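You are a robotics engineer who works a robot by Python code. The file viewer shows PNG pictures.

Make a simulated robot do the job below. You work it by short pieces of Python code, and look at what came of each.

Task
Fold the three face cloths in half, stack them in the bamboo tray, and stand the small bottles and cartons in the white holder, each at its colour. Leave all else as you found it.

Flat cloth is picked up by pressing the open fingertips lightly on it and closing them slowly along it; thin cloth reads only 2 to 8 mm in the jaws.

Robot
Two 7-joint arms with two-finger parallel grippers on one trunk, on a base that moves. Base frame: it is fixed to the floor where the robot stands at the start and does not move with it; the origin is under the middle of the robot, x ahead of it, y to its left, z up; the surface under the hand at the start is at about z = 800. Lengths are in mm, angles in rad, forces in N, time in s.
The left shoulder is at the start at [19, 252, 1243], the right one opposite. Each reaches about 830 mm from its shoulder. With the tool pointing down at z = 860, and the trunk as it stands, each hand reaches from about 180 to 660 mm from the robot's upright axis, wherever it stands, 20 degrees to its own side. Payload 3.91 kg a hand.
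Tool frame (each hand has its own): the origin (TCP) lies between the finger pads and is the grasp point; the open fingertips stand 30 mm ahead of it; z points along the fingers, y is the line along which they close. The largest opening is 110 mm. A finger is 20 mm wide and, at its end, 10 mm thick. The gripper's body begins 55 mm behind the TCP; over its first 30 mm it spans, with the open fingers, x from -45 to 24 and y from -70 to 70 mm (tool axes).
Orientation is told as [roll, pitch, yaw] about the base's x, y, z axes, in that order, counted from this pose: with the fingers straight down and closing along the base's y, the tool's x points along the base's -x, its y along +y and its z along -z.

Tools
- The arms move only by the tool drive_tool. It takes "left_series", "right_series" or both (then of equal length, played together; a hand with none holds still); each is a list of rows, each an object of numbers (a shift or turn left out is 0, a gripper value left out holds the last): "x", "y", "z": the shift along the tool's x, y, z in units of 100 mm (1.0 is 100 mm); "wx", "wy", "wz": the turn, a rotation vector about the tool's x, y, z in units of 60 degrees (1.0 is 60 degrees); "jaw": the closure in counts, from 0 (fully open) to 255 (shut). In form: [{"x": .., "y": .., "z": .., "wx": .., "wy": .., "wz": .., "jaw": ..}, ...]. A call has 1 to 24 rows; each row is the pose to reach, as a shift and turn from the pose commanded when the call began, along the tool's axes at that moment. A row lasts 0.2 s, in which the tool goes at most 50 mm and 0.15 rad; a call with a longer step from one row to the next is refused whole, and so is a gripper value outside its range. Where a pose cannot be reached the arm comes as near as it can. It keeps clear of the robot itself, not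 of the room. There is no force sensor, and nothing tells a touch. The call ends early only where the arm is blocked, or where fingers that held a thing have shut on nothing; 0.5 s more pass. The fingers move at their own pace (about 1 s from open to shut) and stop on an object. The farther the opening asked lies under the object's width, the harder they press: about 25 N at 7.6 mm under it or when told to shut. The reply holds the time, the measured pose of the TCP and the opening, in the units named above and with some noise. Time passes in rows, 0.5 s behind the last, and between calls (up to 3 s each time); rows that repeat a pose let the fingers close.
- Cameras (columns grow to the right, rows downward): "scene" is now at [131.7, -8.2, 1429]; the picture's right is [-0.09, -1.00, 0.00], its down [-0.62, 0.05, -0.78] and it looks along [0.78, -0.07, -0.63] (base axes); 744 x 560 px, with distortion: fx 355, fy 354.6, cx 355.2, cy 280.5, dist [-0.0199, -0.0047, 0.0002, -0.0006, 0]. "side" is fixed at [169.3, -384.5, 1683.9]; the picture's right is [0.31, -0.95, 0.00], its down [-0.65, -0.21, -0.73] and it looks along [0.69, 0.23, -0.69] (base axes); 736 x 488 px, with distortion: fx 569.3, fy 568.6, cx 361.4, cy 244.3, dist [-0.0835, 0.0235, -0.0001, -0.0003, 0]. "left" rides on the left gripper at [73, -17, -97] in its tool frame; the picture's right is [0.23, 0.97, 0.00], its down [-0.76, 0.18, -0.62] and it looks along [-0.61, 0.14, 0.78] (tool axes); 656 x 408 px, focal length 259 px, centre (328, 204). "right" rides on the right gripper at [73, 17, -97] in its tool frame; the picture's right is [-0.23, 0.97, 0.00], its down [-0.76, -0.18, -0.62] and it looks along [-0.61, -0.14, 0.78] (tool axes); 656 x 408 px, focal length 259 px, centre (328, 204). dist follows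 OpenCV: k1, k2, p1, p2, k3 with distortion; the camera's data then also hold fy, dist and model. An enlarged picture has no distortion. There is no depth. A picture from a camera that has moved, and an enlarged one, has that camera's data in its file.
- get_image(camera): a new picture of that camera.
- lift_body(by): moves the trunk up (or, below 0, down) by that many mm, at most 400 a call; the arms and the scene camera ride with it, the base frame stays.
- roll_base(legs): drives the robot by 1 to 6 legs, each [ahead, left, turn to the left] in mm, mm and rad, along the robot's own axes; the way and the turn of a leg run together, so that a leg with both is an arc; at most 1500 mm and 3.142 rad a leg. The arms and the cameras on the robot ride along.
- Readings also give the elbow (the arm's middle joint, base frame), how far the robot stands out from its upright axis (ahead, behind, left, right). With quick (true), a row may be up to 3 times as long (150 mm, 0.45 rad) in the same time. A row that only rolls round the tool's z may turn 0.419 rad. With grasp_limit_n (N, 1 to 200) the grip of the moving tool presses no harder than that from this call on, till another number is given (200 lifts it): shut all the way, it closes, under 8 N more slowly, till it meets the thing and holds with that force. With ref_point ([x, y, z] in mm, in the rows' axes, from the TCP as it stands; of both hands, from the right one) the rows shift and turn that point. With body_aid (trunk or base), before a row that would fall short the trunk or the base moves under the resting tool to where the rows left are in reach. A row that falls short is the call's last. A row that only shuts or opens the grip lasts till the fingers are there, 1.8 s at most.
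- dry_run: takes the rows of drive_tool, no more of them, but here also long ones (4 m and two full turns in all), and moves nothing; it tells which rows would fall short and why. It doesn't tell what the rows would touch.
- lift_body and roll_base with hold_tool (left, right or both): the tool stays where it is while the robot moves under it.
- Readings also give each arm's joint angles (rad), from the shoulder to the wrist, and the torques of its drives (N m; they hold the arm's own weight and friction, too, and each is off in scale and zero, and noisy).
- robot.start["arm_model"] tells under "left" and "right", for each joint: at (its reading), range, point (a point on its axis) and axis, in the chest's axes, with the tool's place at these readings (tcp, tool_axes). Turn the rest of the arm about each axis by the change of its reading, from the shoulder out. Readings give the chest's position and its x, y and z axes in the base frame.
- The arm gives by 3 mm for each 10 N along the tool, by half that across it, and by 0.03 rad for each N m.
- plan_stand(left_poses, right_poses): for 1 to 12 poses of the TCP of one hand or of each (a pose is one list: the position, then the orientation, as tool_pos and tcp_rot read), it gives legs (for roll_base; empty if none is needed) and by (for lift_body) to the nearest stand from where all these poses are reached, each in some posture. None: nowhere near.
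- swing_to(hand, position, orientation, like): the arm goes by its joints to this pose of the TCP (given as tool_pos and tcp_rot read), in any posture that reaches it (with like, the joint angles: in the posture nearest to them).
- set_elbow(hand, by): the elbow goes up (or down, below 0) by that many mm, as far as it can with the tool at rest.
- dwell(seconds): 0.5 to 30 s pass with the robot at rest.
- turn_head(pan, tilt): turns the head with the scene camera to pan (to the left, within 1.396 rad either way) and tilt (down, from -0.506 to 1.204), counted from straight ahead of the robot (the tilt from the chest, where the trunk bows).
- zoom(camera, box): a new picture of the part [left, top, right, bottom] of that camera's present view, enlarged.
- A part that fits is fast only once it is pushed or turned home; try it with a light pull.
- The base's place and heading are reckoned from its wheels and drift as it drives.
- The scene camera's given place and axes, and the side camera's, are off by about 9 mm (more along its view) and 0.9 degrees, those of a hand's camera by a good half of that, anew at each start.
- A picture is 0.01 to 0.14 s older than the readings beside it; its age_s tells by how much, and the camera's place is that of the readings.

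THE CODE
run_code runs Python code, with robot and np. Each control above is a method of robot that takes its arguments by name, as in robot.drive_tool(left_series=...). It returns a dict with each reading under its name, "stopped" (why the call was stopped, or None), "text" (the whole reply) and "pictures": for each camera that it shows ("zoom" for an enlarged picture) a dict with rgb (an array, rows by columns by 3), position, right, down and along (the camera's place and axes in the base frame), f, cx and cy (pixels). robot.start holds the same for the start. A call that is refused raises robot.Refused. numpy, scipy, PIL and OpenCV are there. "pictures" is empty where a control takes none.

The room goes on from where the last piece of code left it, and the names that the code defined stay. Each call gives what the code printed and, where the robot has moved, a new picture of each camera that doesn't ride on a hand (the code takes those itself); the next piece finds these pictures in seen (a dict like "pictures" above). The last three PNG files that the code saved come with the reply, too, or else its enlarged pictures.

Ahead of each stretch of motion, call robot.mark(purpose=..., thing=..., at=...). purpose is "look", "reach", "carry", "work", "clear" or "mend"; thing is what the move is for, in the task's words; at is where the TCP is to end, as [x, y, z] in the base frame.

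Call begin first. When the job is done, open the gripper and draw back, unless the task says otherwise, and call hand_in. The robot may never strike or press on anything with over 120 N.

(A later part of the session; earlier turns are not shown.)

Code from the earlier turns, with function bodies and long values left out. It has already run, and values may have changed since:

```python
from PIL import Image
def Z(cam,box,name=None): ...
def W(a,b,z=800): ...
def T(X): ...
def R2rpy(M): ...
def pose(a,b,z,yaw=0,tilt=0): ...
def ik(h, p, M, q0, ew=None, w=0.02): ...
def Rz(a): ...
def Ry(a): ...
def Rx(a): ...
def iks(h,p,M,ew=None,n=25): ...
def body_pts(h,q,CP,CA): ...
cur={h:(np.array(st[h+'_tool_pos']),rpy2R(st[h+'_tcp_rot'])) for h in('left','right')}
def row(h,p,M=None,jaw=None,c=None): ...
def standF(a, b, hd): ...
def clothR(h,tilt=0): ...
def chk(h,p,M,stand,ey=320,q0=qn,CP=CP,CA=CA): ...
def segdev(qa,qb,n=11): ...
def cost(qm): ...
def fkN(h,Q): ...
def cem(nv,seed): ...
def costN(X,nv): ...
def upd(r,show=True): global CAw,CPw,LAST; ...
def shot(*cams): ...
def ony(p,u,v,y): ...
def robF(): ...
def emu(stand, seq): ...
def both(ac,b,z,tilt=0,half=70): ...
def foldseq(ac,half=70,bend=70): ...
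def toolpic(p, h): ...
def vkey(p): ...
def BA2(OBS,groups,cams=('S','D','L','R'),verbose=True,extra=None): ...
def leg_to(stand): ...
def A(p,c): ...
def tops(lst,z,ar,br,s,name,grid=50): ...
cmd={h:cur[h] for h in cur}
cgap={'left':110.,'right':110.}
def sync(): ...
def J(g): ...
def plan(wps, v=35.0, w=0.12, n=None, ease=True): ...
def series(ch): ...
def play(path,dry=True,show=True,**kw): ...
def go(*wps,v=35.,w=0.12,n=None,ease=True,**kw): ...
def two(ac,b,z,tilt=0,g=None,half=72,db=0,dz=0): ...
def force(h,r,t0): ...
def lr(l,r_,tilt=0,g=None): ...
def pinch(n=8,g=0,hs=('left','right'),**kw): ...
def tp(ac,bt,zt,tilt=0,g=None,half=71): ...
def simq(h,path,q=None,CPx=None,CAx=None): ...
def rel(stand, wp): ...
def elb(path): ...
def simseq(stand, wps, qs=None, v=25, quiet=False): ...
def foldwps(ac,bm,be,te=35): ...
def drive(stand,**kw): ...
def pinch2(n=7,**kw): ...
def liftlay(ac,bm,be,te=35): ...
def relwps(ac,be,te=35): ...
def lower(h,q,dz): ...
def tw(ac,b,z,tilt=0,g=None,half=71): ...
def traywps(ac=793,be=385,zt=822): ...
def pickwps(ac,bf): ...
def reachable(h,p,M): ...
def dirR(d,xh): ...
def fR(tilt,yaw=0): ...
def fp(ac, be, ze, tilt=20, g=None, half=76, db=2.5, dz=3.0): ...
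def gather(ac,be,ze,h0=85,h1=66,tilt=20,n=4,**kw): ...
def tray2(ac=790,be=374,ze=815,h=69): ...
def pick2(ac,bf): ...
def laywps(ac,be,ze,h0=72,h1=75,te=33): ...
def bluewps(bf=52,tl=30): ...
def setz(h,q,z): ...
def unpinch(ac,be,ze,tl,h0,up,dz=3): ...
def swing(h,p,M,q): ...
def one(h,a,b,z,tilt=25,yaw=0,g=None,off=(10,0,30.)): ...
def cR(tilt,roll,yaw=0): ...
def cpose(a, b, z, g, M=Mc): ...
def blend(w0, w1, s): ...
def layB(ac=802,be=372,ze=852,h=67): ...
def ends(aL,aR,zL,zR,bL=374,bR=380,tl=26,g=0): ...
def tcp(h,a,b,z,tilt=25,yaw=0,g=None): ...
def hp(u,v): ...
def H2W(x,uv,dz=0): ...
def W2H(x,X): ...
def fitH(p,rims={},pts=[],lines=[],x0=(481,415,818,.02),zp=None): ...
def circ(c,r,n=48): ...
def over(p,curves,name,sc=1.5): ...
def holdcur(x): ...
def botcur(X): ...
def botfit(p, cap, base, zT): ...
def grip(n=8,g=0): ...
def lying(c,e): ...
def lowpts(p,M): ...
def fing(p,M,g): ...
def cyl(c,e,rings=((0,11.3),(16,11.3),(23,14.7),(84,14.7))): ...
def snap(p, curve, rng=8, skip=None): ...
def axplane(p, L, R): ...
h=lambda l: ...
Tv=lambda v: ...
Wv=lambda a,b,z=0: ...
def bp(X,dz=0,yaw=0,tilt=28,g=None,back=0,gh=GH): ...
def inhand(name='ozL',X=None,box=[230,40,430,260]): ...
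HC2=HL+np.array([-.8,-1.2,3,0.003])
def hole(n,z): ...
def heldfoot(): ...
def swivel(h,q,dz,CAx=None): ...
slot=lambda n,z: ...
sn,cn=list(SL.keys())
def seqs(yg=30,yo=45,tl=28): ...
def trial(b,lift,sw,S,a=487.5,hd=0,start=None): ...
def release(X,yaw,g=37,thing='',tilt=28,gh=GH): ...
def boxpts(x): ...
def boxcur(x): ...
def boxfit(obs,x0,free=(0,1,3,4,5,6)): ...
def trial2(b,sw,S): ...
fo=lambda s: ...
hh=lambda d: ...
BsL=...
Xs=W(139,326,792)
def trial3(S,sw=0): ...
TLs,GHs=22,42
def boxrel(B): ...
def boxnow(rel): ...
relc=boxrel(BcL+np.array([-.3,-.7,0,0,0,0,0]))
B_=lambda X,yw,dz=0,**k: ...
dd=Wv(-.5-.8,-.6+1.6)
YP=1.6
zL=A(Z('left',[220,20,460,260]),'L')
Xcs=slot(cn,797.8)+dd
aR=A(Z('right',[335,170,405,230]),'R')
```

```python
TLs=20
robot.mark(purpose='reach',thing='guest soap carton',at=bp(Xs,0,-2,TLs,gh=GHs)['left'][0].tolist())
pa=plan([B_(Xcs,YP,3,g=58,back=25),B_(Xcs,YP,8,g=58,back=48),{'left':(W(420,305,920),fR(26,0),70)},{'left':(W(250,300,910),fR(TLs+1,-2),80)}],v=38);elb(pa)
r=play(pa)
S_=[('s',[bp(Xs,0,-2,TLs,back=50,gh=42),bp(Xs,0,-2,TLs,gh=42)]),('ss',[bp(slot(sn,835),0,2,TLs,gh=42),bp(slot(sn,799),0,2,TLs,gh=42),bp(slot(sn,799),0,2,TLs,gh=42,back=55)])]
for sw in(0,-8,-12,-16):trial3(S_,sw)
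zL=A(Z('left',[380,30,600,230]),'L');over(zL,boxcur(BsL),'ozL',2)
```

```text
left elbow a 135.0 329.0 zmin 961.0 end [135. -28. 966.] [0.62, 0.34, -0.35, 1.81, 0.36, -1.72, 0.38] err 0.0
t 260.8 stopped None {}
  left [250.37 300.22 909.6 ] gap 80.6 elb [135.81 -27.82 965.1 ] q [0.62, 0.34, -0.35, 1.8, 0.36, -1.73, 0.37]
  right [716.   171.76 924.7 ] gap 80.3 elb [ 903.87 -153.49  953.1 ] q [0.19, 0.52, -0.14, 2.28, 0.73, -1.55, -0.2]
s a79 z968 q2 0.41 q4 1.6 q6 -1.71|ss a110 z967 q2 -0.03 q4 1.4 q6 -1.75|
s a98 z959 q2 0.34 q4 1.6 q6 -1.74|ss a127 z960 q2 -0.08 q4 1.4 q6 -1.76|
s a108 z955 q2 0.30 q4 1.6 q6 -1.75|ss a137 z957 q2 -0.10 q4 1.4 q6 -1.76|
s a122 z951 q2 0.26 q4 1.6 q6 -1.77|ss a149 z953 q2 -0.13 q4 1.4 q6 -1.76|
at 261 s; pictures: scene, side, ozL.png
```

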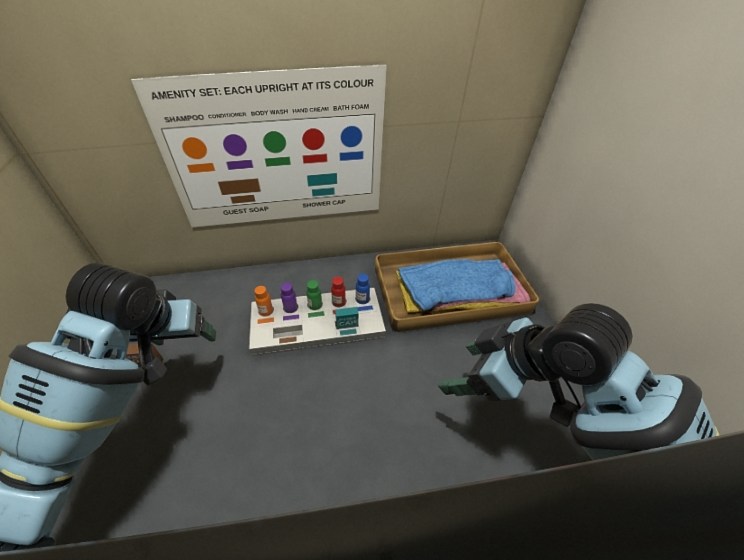

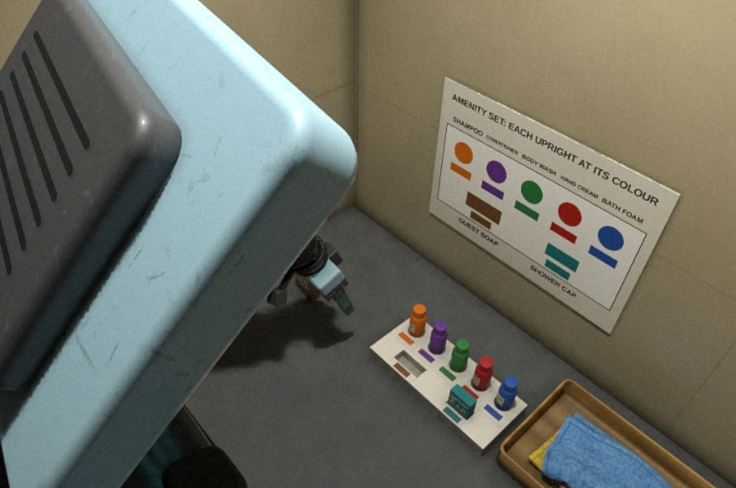

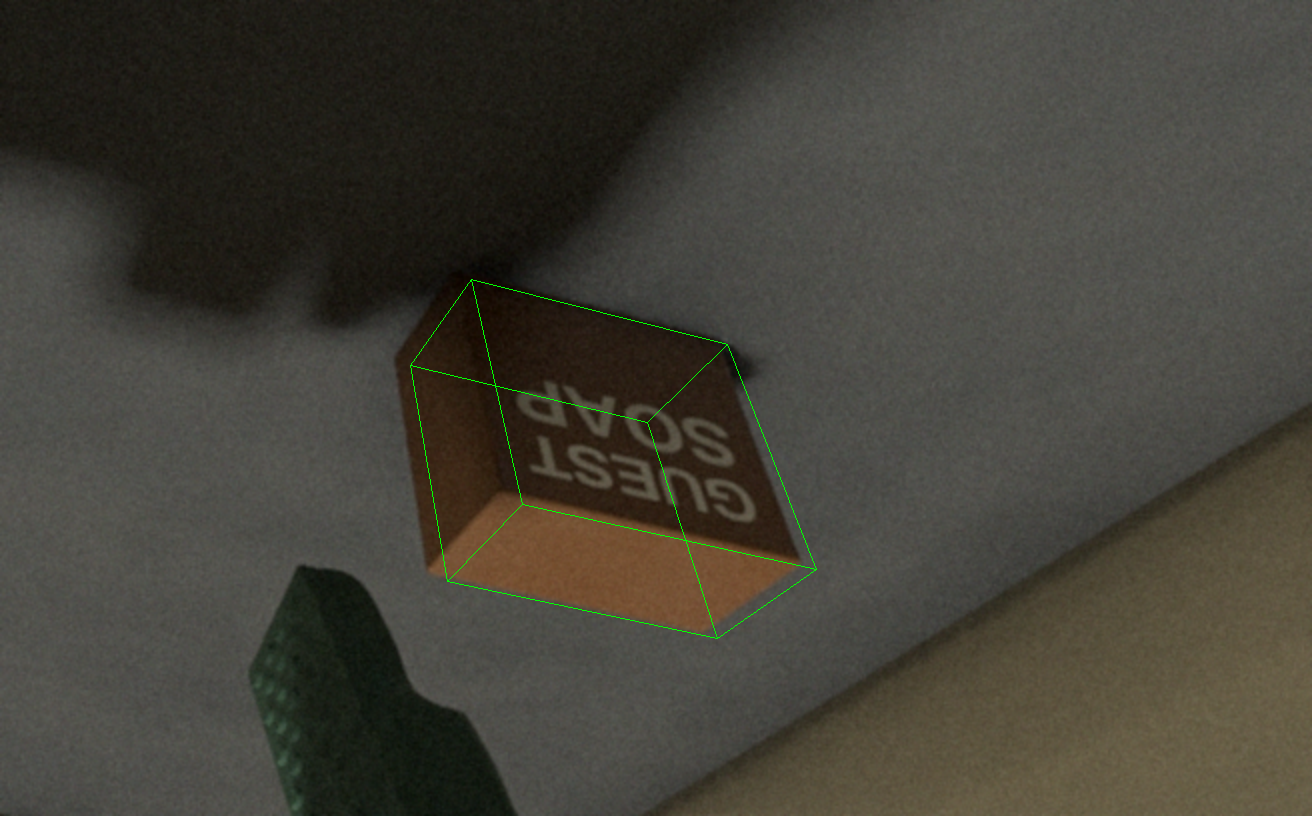

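```python
BsL=boxfit([(zL,hh({'bfr':(456,270),'bkr':(394,355),'tfr':(502,491),'tkr':(427,569),'tfl':(802,560),'tkl':(700,630),'bfl':(718,337)}))],BsL,free=(0,1,2,3))
r=upd(robot.set_elbow(hand='left',by=-18));sync();cgap['left']=80
Xs=W(BsL[0],BsL[1],792);YW=BsL[3]
S_=lambda X,yw,dz=0,**k:bp(X,dz,yw,TLs,gh=GHs,**{'g':0,**k})
pa=plan([{'left':(W(180,301,906),fR(TLs,YW),82)},S_(Xs,YW,g=82,back=46)],v=30);elb(pa)
print([T(x).round() for x in lowpts(*pa[-1]['left'][:2])[:2]])
r=play(pa)
zL=A(Z('left',[220,20,440,220]),'L');over(zL,boxcur(BsL),'ozL',2)
```

```text
[142.53 324.55 790.75  -2.54  55.56  21.57  56.63] res [-0.4 -1.3  0.3 -0.   1.   0.8  1.2  1.4 -0.6  0.2  0.8  0.  -2.6 -1.4]
t 261.7 stopped None {}
  left [249.94 299.96 909.3 ] gap 80.6 elb [168.43 -34.14 953.1 ] q [0.59, 0.23, -0.24, 1.8, 0.25, -1.76, 0.25]
  right [715.64 171.78 924.8 ] gap 80.3 elb [ 904.5  -154.16  953.1 ] q [0.19, 0.52, -0.14, 2.28, 0.73, -1.55, -0.2]
left elbow a 112.0 158.0 zmin 954.0 end [112. -50. 964.] [0.55, 0.39, -0.07, 1.72, 0.41, -1.68, 0.08] err 0.0
[array([109., 313., 869.]), array([173., 310., 869.])]
t 263.1 stopped None {}
  left [140.67 301.05 896.1 ] gap 80.6 elb [115.99 -51.1  960.9 ] q [0.55, 0.38, -0.06, 1.73, 0.39, -1.68, 0.07]
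  right [715.64 171.78 925.  ] gap 80.3 elb [ 903.87 -153.49  953.2 ] q [0.19, 0.52, -0.14, 2.28, 0.73, -1.55, -0.2]
at 263 s; pictures: scene, side, ozL.png
```

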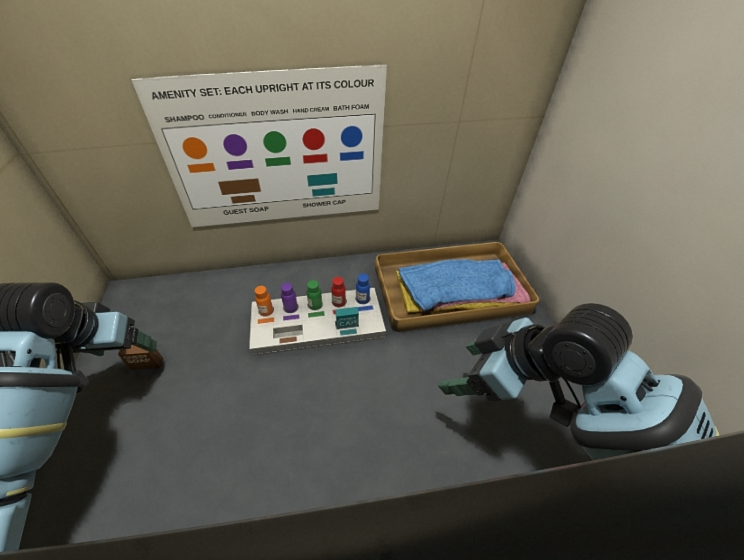

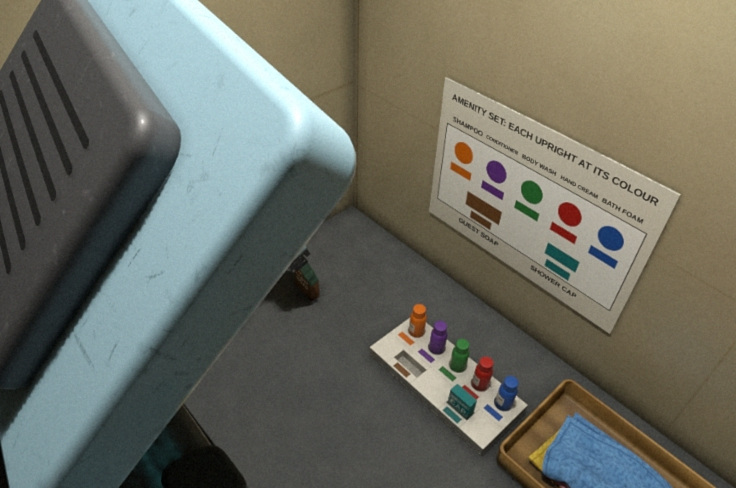

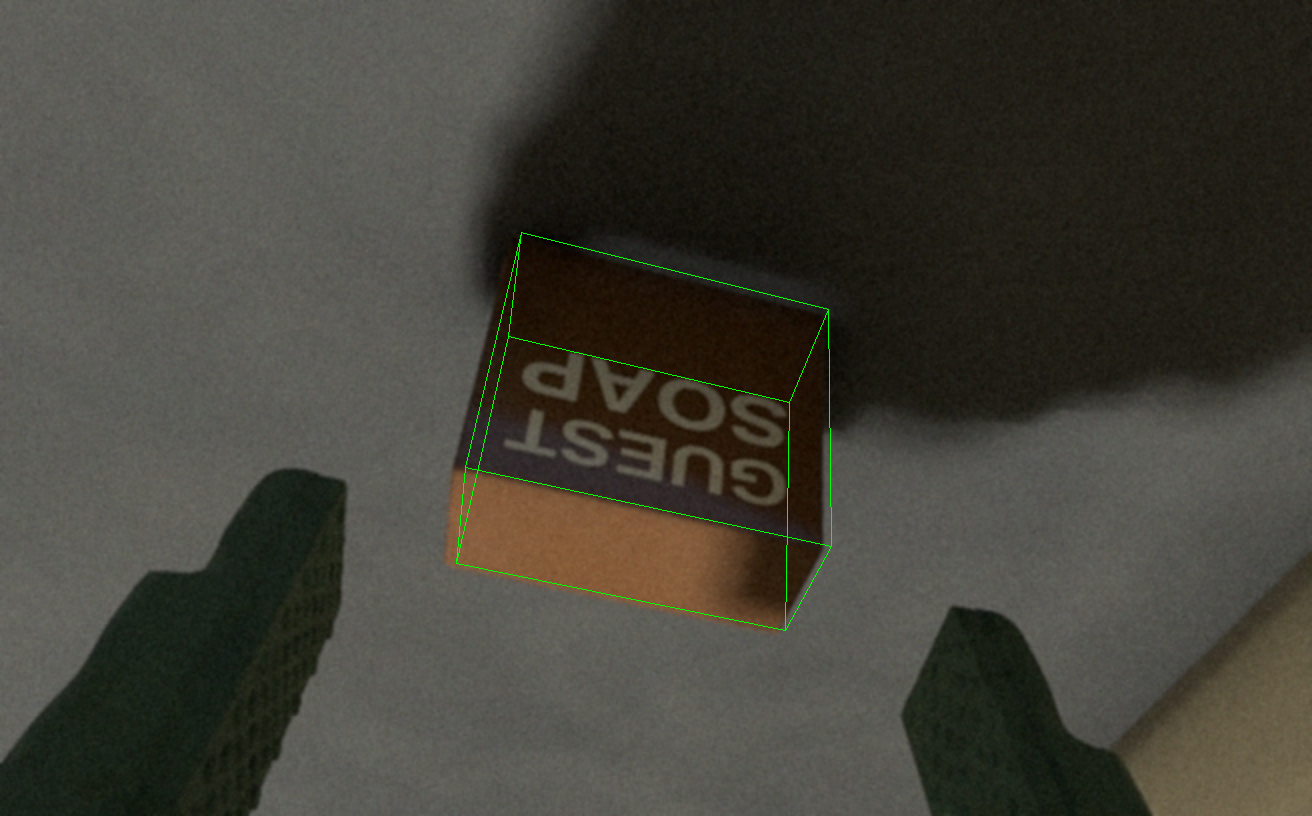

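```python
BsL=boxfit([(zL,hh({'bfr':(511,235),'bfl':(822,313),'tfr':(453,467),'tfl':(824,549),'tkr':(446,566),'tkl':(779,633)}))],BsL,free=(0,1,2,3))
Xs=W(*BsL[:3]);YW=BsL[3]
assert abs(BsL[2]-792)<2.5 and abs(YW+2.5)<2
print(T(cur['left'][0])-T(cmd['left'][0]))
TRK=Wv(.6,.3,-.3)
r=go(S_(Xs,YW,g=78,back=20),S_(Xs,YW,g=69),v=20)
r=grip(6)
zL=A(Z('left',[210,40,450,260]),'L');over(zL,boxcur(BsL),'ozL',2)
```

```text
[143.85 324.19 791.98  -2.61  55.56  21.57  56.63] res [ 0.6 -1.1 -0.4 -1.4  0.7  1.4 -0.5  0.3  0.2  0.1 -0.7  0.2]
[ 0.04 -0.35 -0.62]
t 264.2 stopped None {}
  left [144.06 317.56 852.7 ] gap 68.6 elb [125.07 -47.03 959.  ] q [0.56, 0.35, -0.09, 1.58, 0.36, -1.55, 0.05]
  right [715.9  171.94 924.9 ] gap 80.3 elb [ 903.87 -153.49  953.2 ] q [0.19, 0.52, -0.14, 2.28, 0.73, -1.55, -0.2]
t 265.3 stopped None {}
  left [143.85 317.32 853.  ] gap 55.9 elb [125.07 -47.03 959.  ] q [0.56, 0.35, -0.09, 1.58, 0.36, -1.55, 0.05]
  right [715.86 171.8  924.8 ] gap 80.3 elb [ 903.87 -153.49  953.2 ] q [0.19, 0.52, -0.14, 2.28, 0.73, -1.55, -0.2]
at 265 s; pictures: scene, side, ozL.png
```

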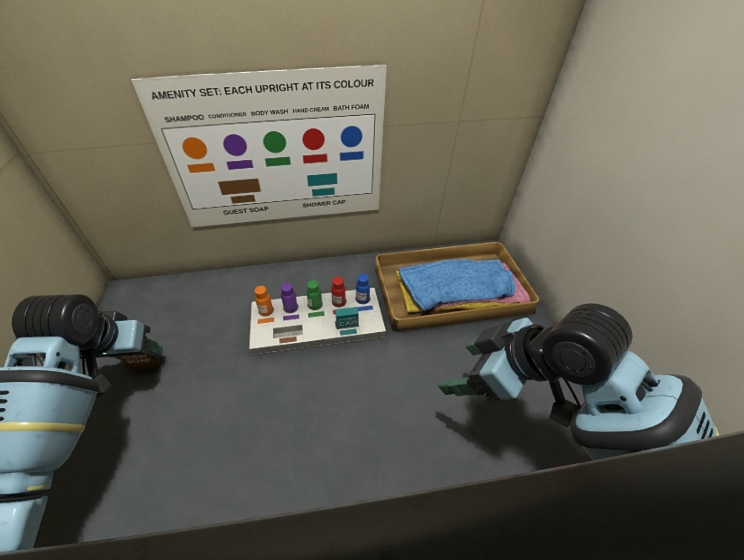

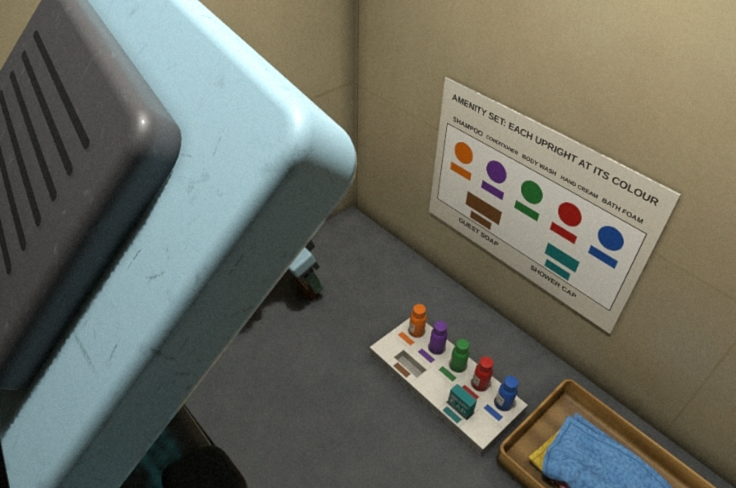

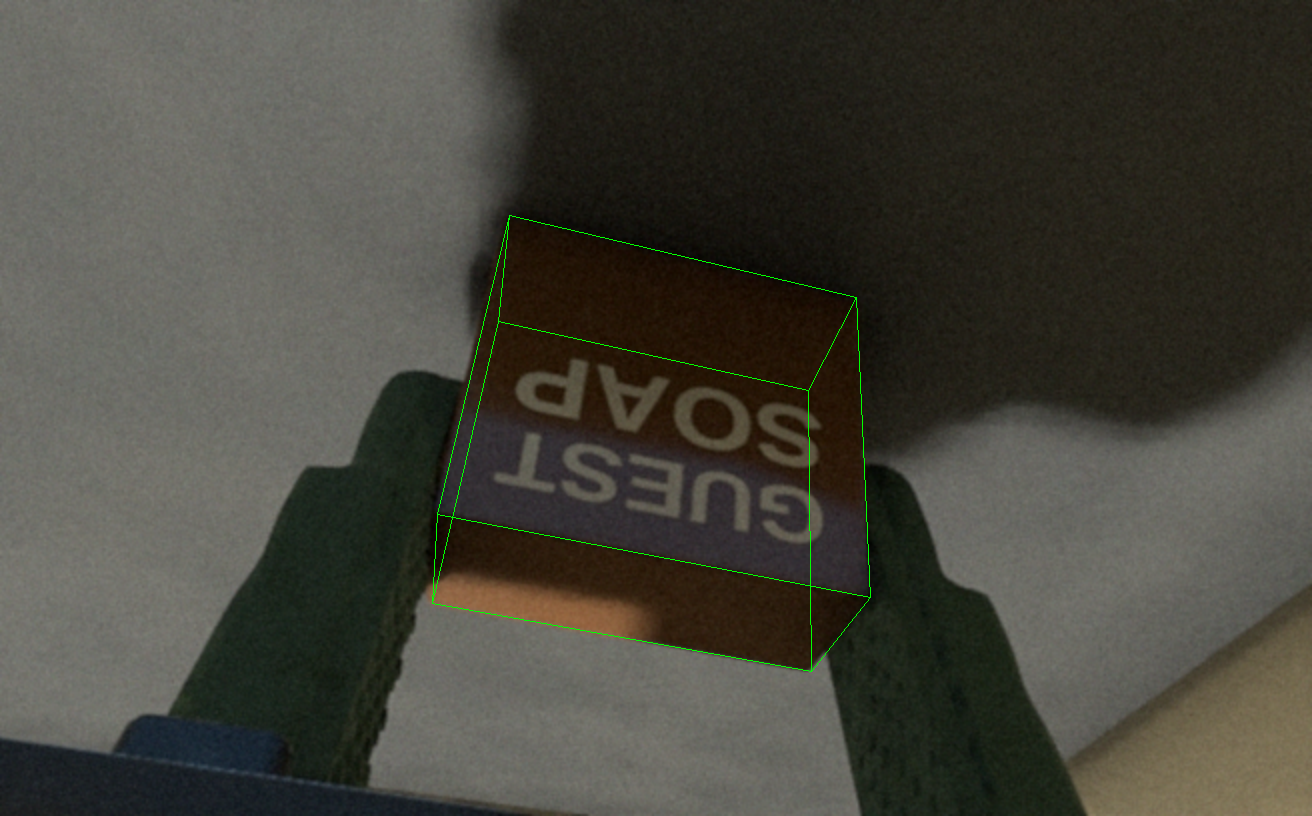

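```python
rels=boxrel(BsL+np.array([.4,0,0,0,.4,0,0]))
YP=1.7
Xh=slot(sn,827)+Wv(-.3,0)
robot.mark(purpose='carry',thing='guest soap carton',at=S_(slot(sn,799),YP)['left'][0].tolist())
pa=plan([S_(Xs,YW,26),S_(W(280,335,842),0),S_(Xh+Wv(-12,-1,9),YP),S_(Xh,YP)],v=30,w=.13);elb(pa)
r=play(pa)
zL=A(Z('left',[210,20,470,260]),'L');over(zL,boxnow(rels)+holdcur(HC2),'ozL',2)
aR=A(Z('right',[372,175,442,235]),'R');Image.fromarray(aR['rgb']).resize((1312,816),Image.BICUBIC).save('zR.png')
zD=Z('side',[375,330,455,390],'zD')
print(T(cur['left'][0]+cur['left'][1]@rels[1]),T(slot(sn,819)))
bn=boxnow(rels);e=T(bn[0][1])-T(bn[0][0]);print(np.degrees(np.arctan2(e[1],e[0])),e,T(bn[2][1])-T(bn[2][0]))
```

```text
left elbow a 122.0 284.0 zmin 961.0 end [284.  14. 977.] [0.76, -0.1, -0.46, 1.42, -0.01, -1.66, 0.49] err 0.0
t 268.2 stopped None {}
  left [422.01 340.04 888.5 ] gap 55.9 elb [284.55  13.25 977.  ] q [0.76, -0.11, -0.46, 1.42, -0.01, -1.65, 0.49]
  right [715.81 171.88 924.8 ] gap 80.3 elb [ 903.87 -153.49  953.2 ] q [0.19, 0.52, -0.14, 2.28, 0.73, -1.55, -0.2]
[422.07 347.23 827.52] [421.93 346.61 819.  ]
1.5688456376077837 [55.94  1.53  0.16] [-0.15 -0.29 56.63]
at 268 s; pictures: scene, side, ozL.png, zR.png, zD.png
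```

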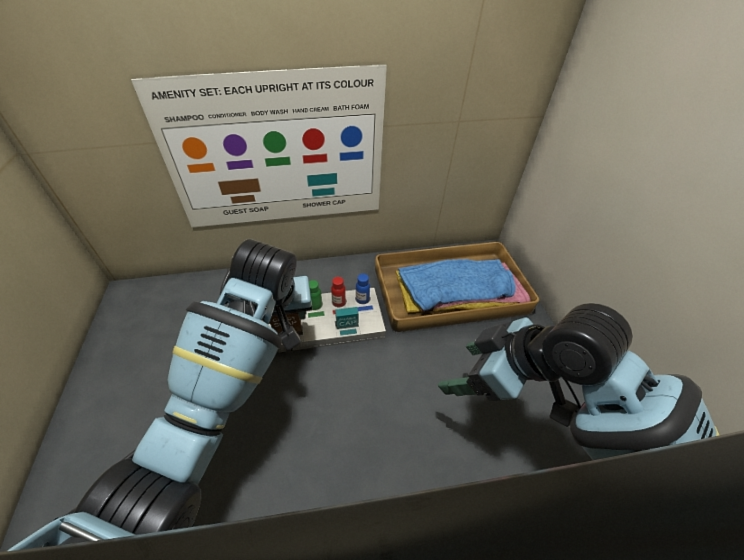

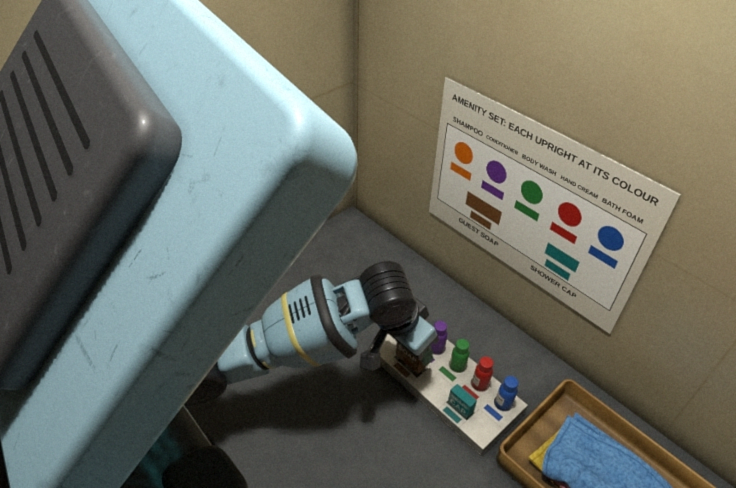

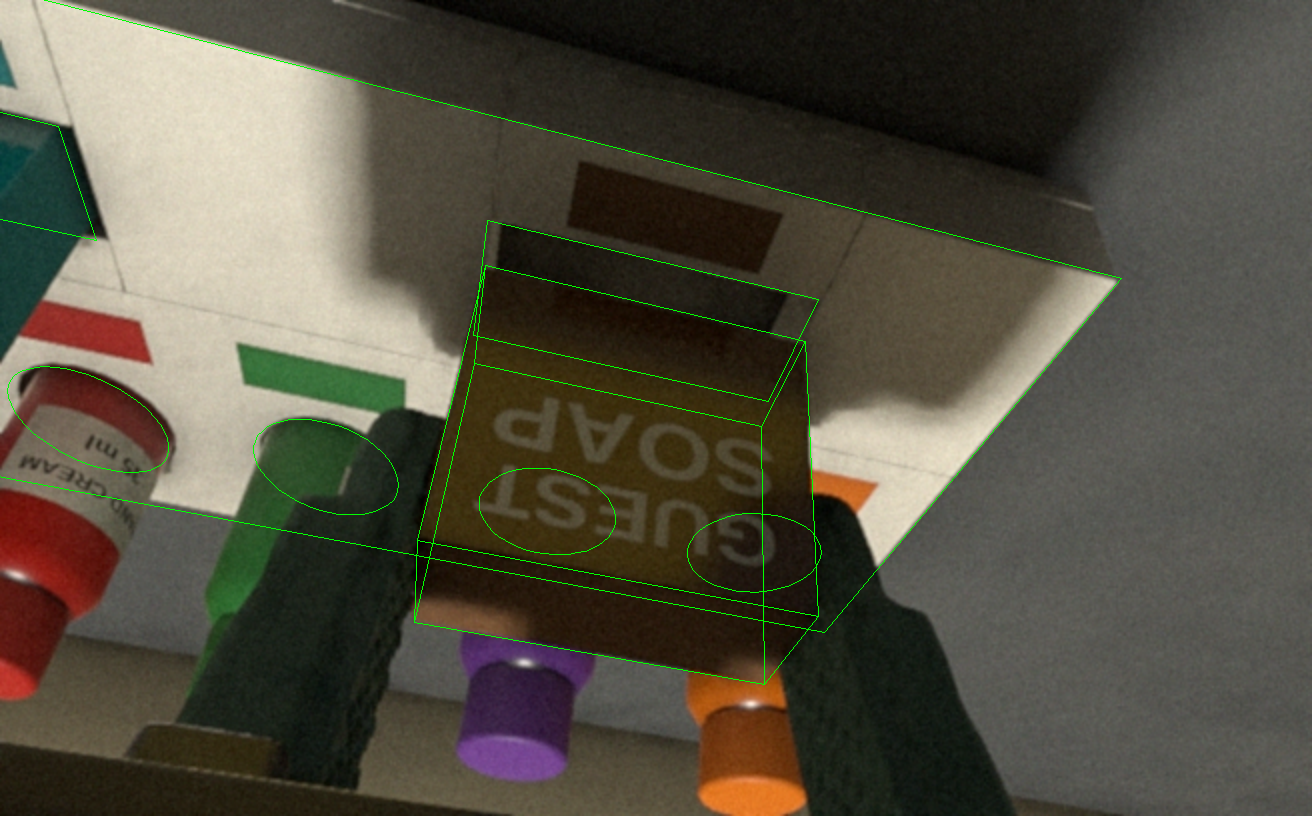

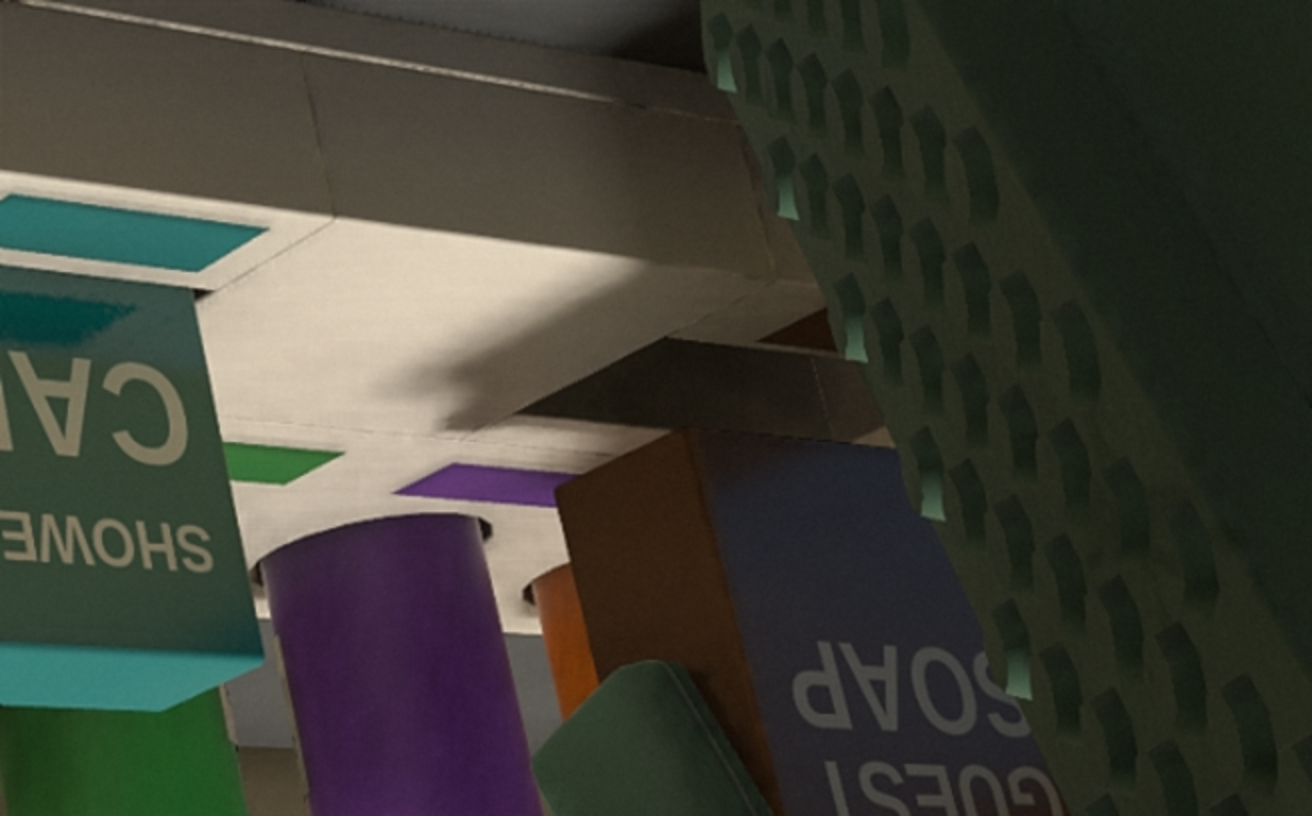

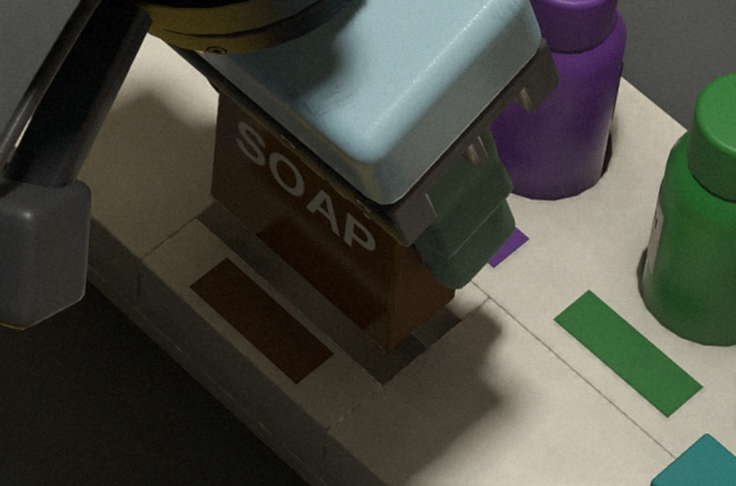

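```python
dd=Wv(-.3-.75,.5)
r=go(S_(slot(sn,823)+dd,YP),S_(slot(sn,813)+dd,YP),v=4.5)
dv=T(cur['left'][0])-T(cmd['left'][0]);print('dz',dv)
zD=Z('side',[375,330,455,390],'zD')
zL=A(Z('left',[210,20,470,260]),'L');over(zL,boxnow(rels)+holdcur(HC2),'ozL',2)
```

```text
t 269.3 stopped None {}
  left [421.55 340.81 874.5 ] gap 55.9 elb [284.06  10.53 975.  ] q [0.75, -0.1, -0.46, 1.39, -0.01, -1.61, 0.5]
  right [715.86 171.8  924.8 ] gap 80.3 elb [ 903.87 -153.49  953.2 ] q [0.19, 0.52, -0.14, 2.28, 0.73, -1.55, -0.2]
dz [1.08 0.84 0.41]
at 269 s; pictures: scene, side, zD.png, ozL.png
```

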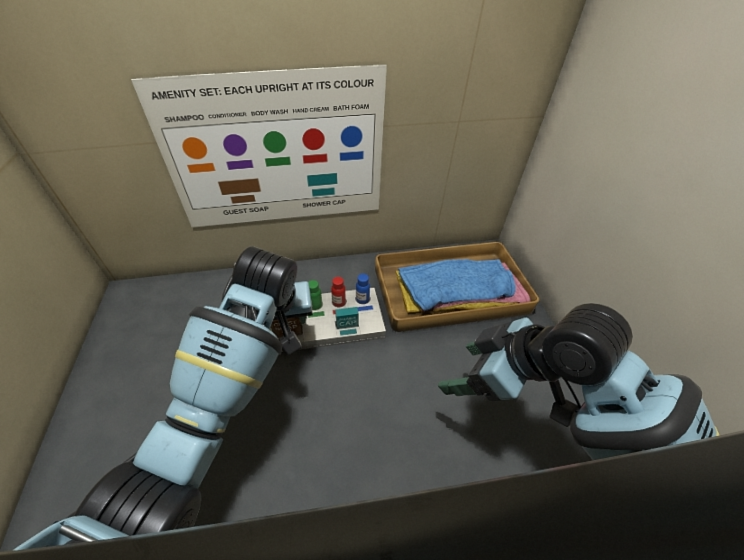

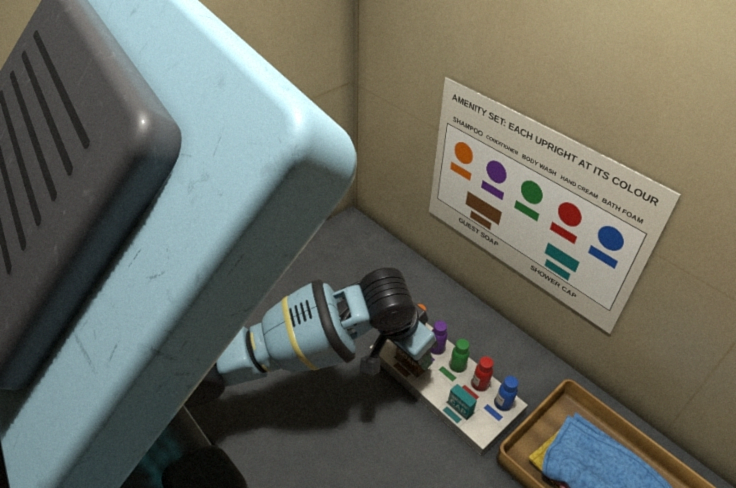

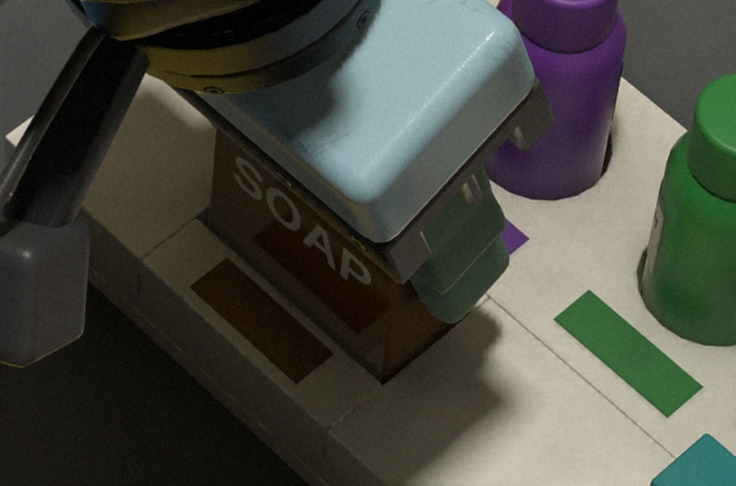

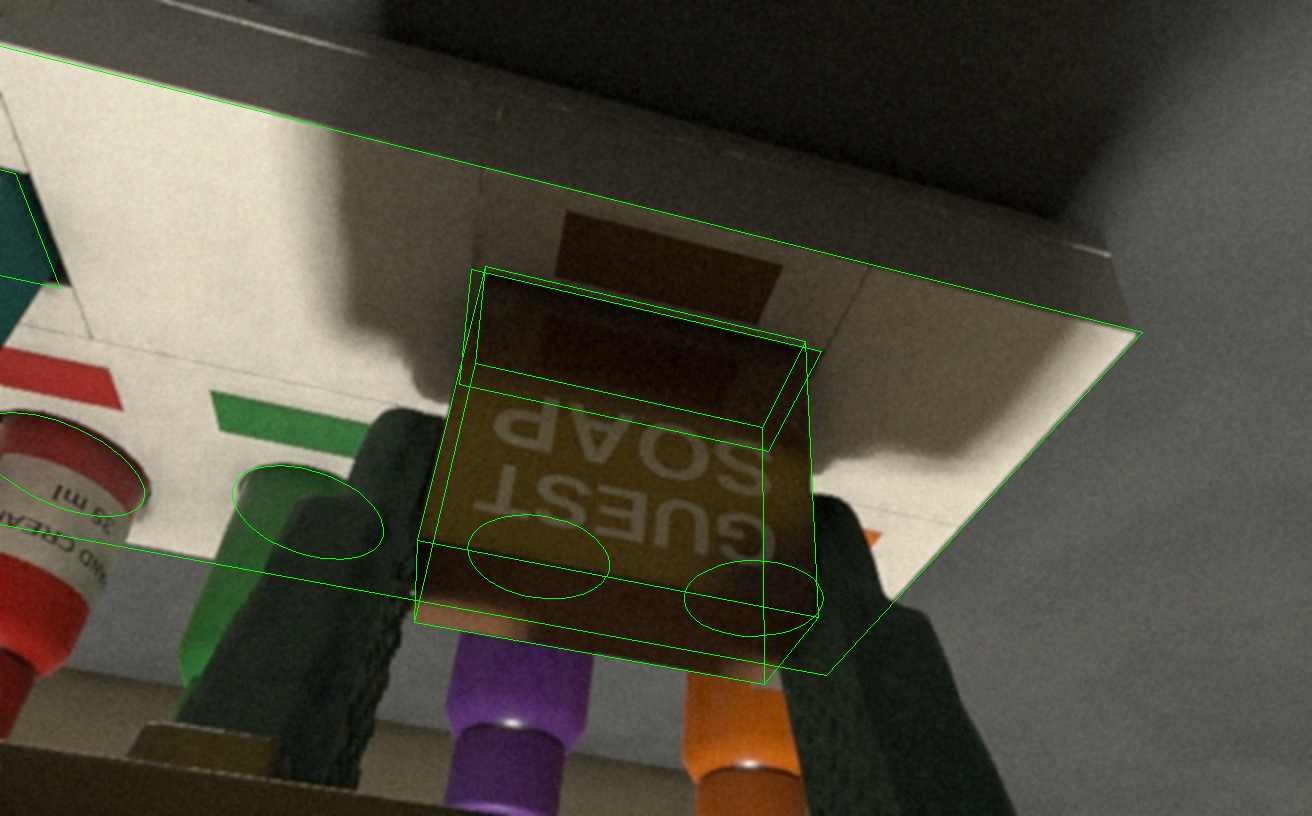

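```python
Xss=slot(sn,797.7)+dd+Wv(-.2,-.3)
r=go(S_(Xss,YP),v=6)
dv=T(cur['left'][0])-T(cmd['left'][0]);print('dz',dv,T(cur['left'][0]+cur['left'][1]@rels[1]))
assert dv[2]<3
pEnd=W(330,235,965)
robot.mark(purpose='clear',thing='guest soap carton',at=pEnd.tolist())
play([S_(Xss,YP,max(0,dv[2]-.4),g=72)],dry=False)
pa=plan([S_(Xss,YP,3,g=72,back=25),S_(Xss,YP,8,g=76,back=50),{'left':(pEnd,fR(32,0),100)}],v=30);elb(pa)
r=play(pa)
pL,pR=shot('left','right')
zS=Z('scene',[230,220,560,400],'zS')
```

```text
t 270.3 stopped None {}
  left [420.53 340.79 859.3 ] gap 55.9 elb [283.6    6.78 972.  ] q [0.73, -0.1, -0.46, 1.36, -0.02, -1.57, 0.5]
  right [715.81 171.88 924.8 ] gap 80.3 elb [ 903.87 -153.49  953.2 ] q [0.19, 0.52, -0.14, 2.28, 0.73, -1.55, -0.2]
dz [0.25 1.12 0.51] [420.59 347.86 798.31]
t 270.8 stopped None {}
  left [420.66 340.75 859.2 ] gap 71.9 elb [283.6    6.78 972.  ] q [0.73, -0.1, -0.46, 1.36, -0.02, -1.57, 0.5]
  right [715.86 171.8  924.8 ] gap 80.3 elb [ 903.87 -153.49  953.2 ] q [0.19, 0.52, -0.14, 2.28, 0.73, -1.55, -0.2]
left elbow a 205.0 284.0 zmin 931.0 end [205. -69. 931.] [0.47, 0.13, -0.41, 2.18, 0.0, -1.86, 0.43] err 0.0
t 273.0 stopped None {}
  left [330.89 235.64 965.6 ] gap 99.5 elb [208.33 -69.94 930.1 ] q [0.47, 0.12, -0.4, 2.18, -0.01, -1.86, 0.42]
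  right [716.03 171.9  924.7 ] gap 80.3 elb [ 903.87 -153.49  953.2 ] q [0.19, 0.52, -0.14, 2.28, 0.73, -1.55, -0.2]
at 273 s; pictures: scene, side, left.png, right.png, zS.png
```

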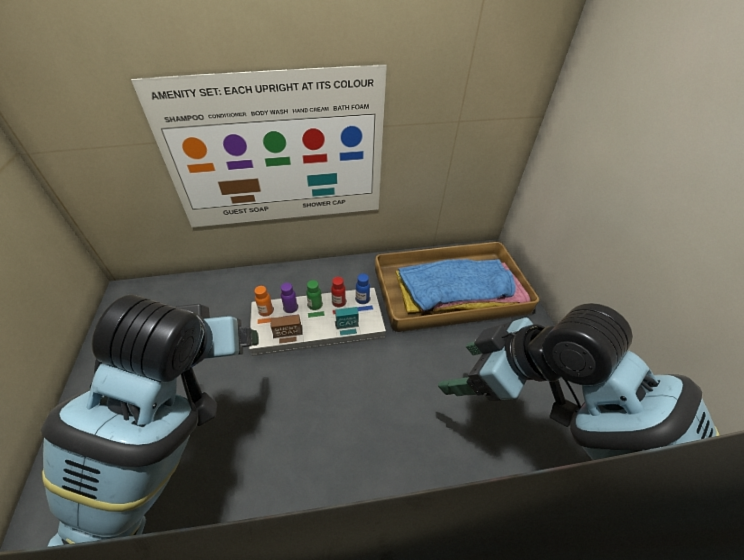

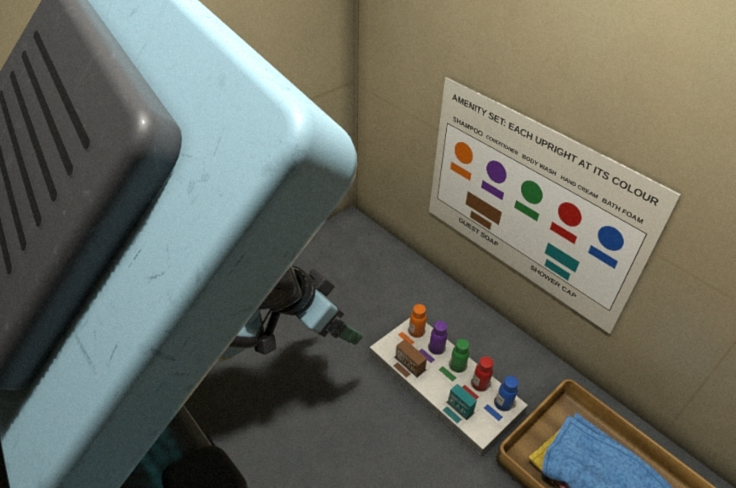

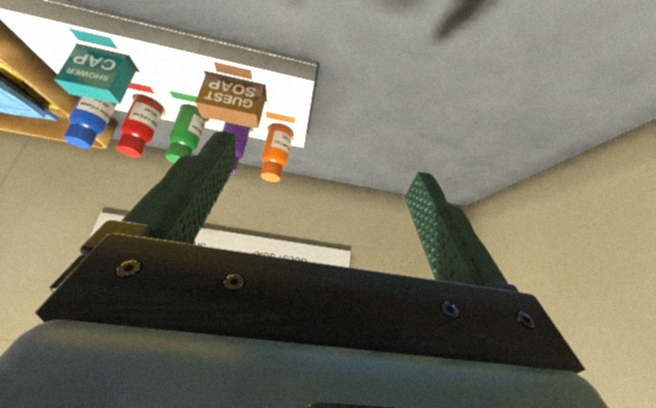

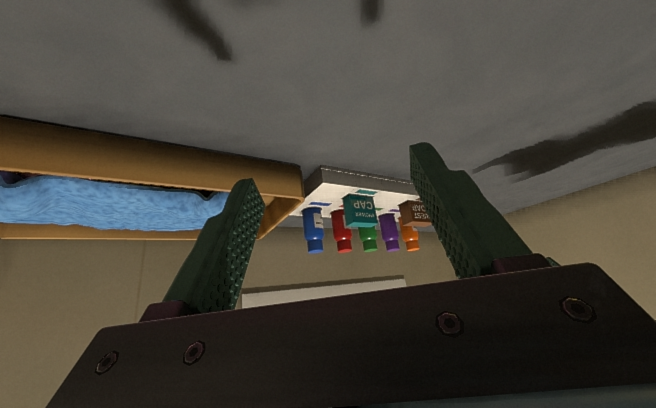

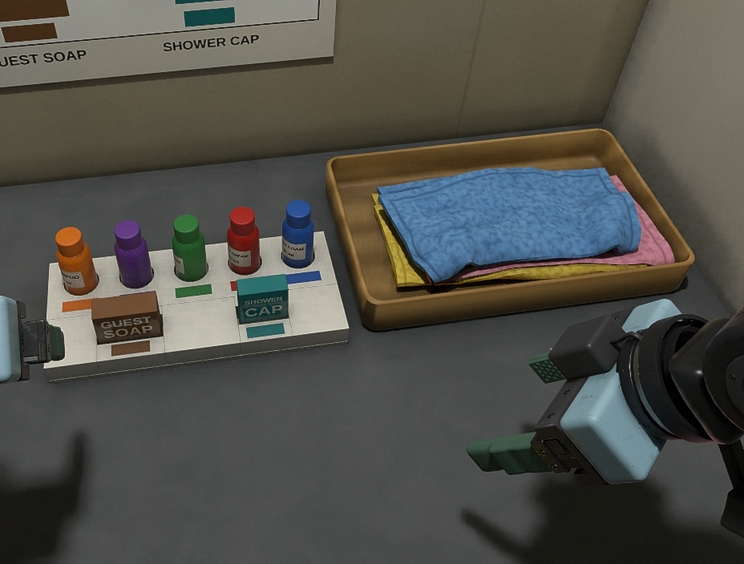

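```python
a1=Z('scene',[240,262,395,365]);a2=Z('scene',[368,225,548,345]);a3=Z('right',[0,100,320,260]);a4=Z('side',[490,370,736,488])
Image.fromarray(a1['rgb']).save('f1.png');Image.fromarray(a2['rgb']).resize((1116,int(a2['rgb'].shape[0]*1.5)),Image.BICUBIC).save('f2.png')
Image.fromarray(np.vstack([a3['rgb'][::-1,::-1],np.array(Image.fromarray(a4['rgb']).resize((656,435)))])).save('f3.png')
```

```text
at 273 s; pictures: f1.png, f2.png, f3.png
```

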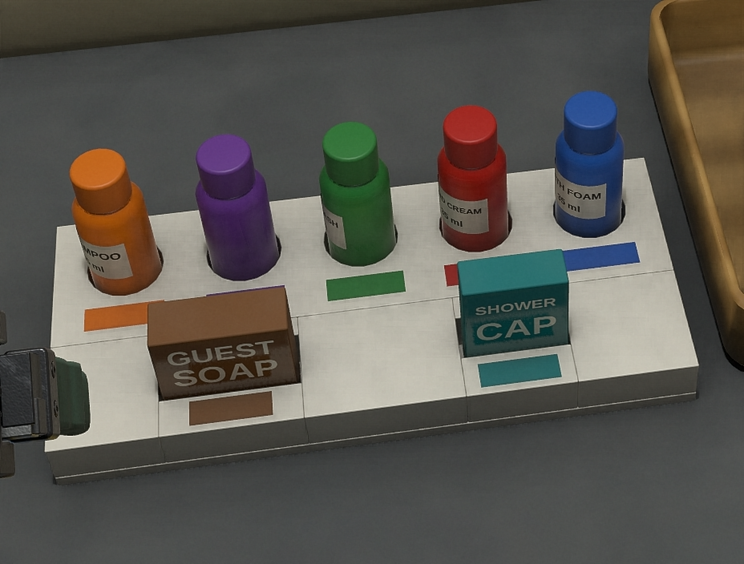

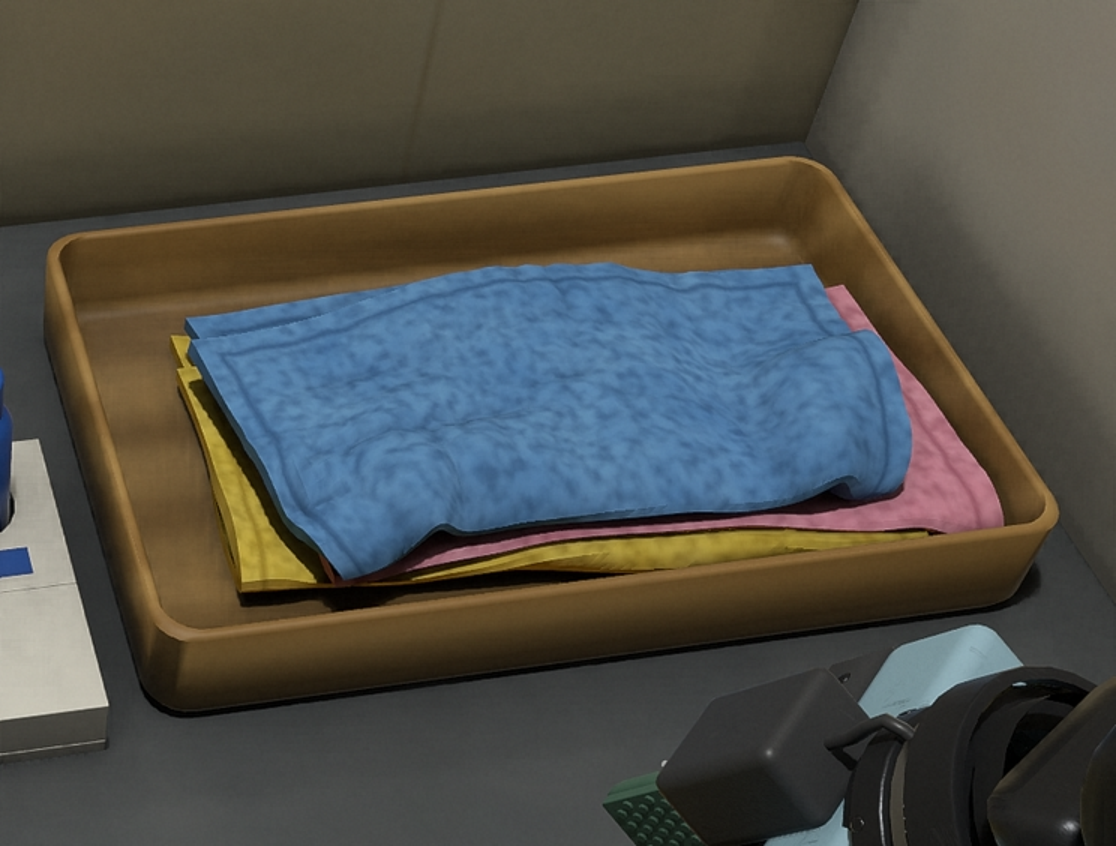

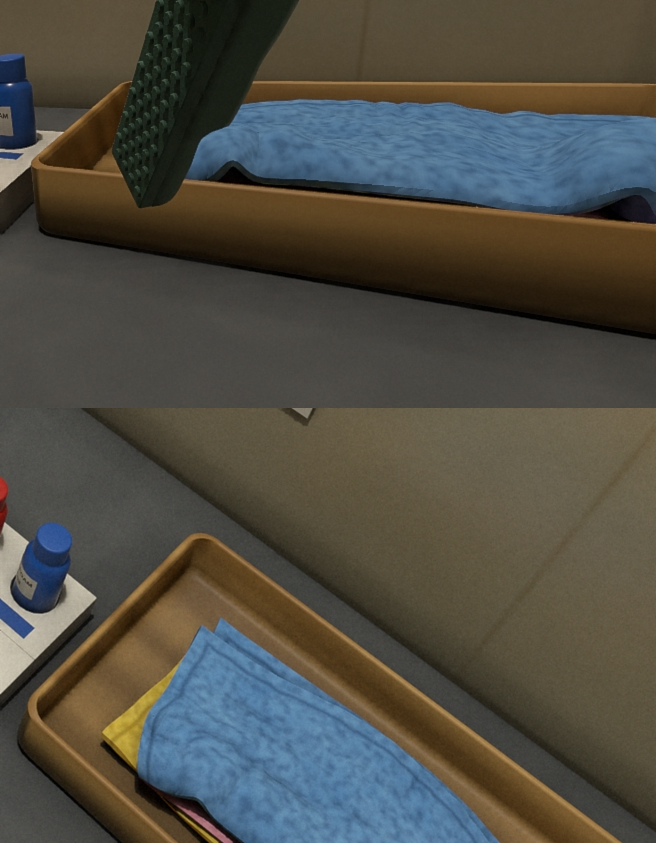

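Request:
hand_in()

```text
Handed in.
```

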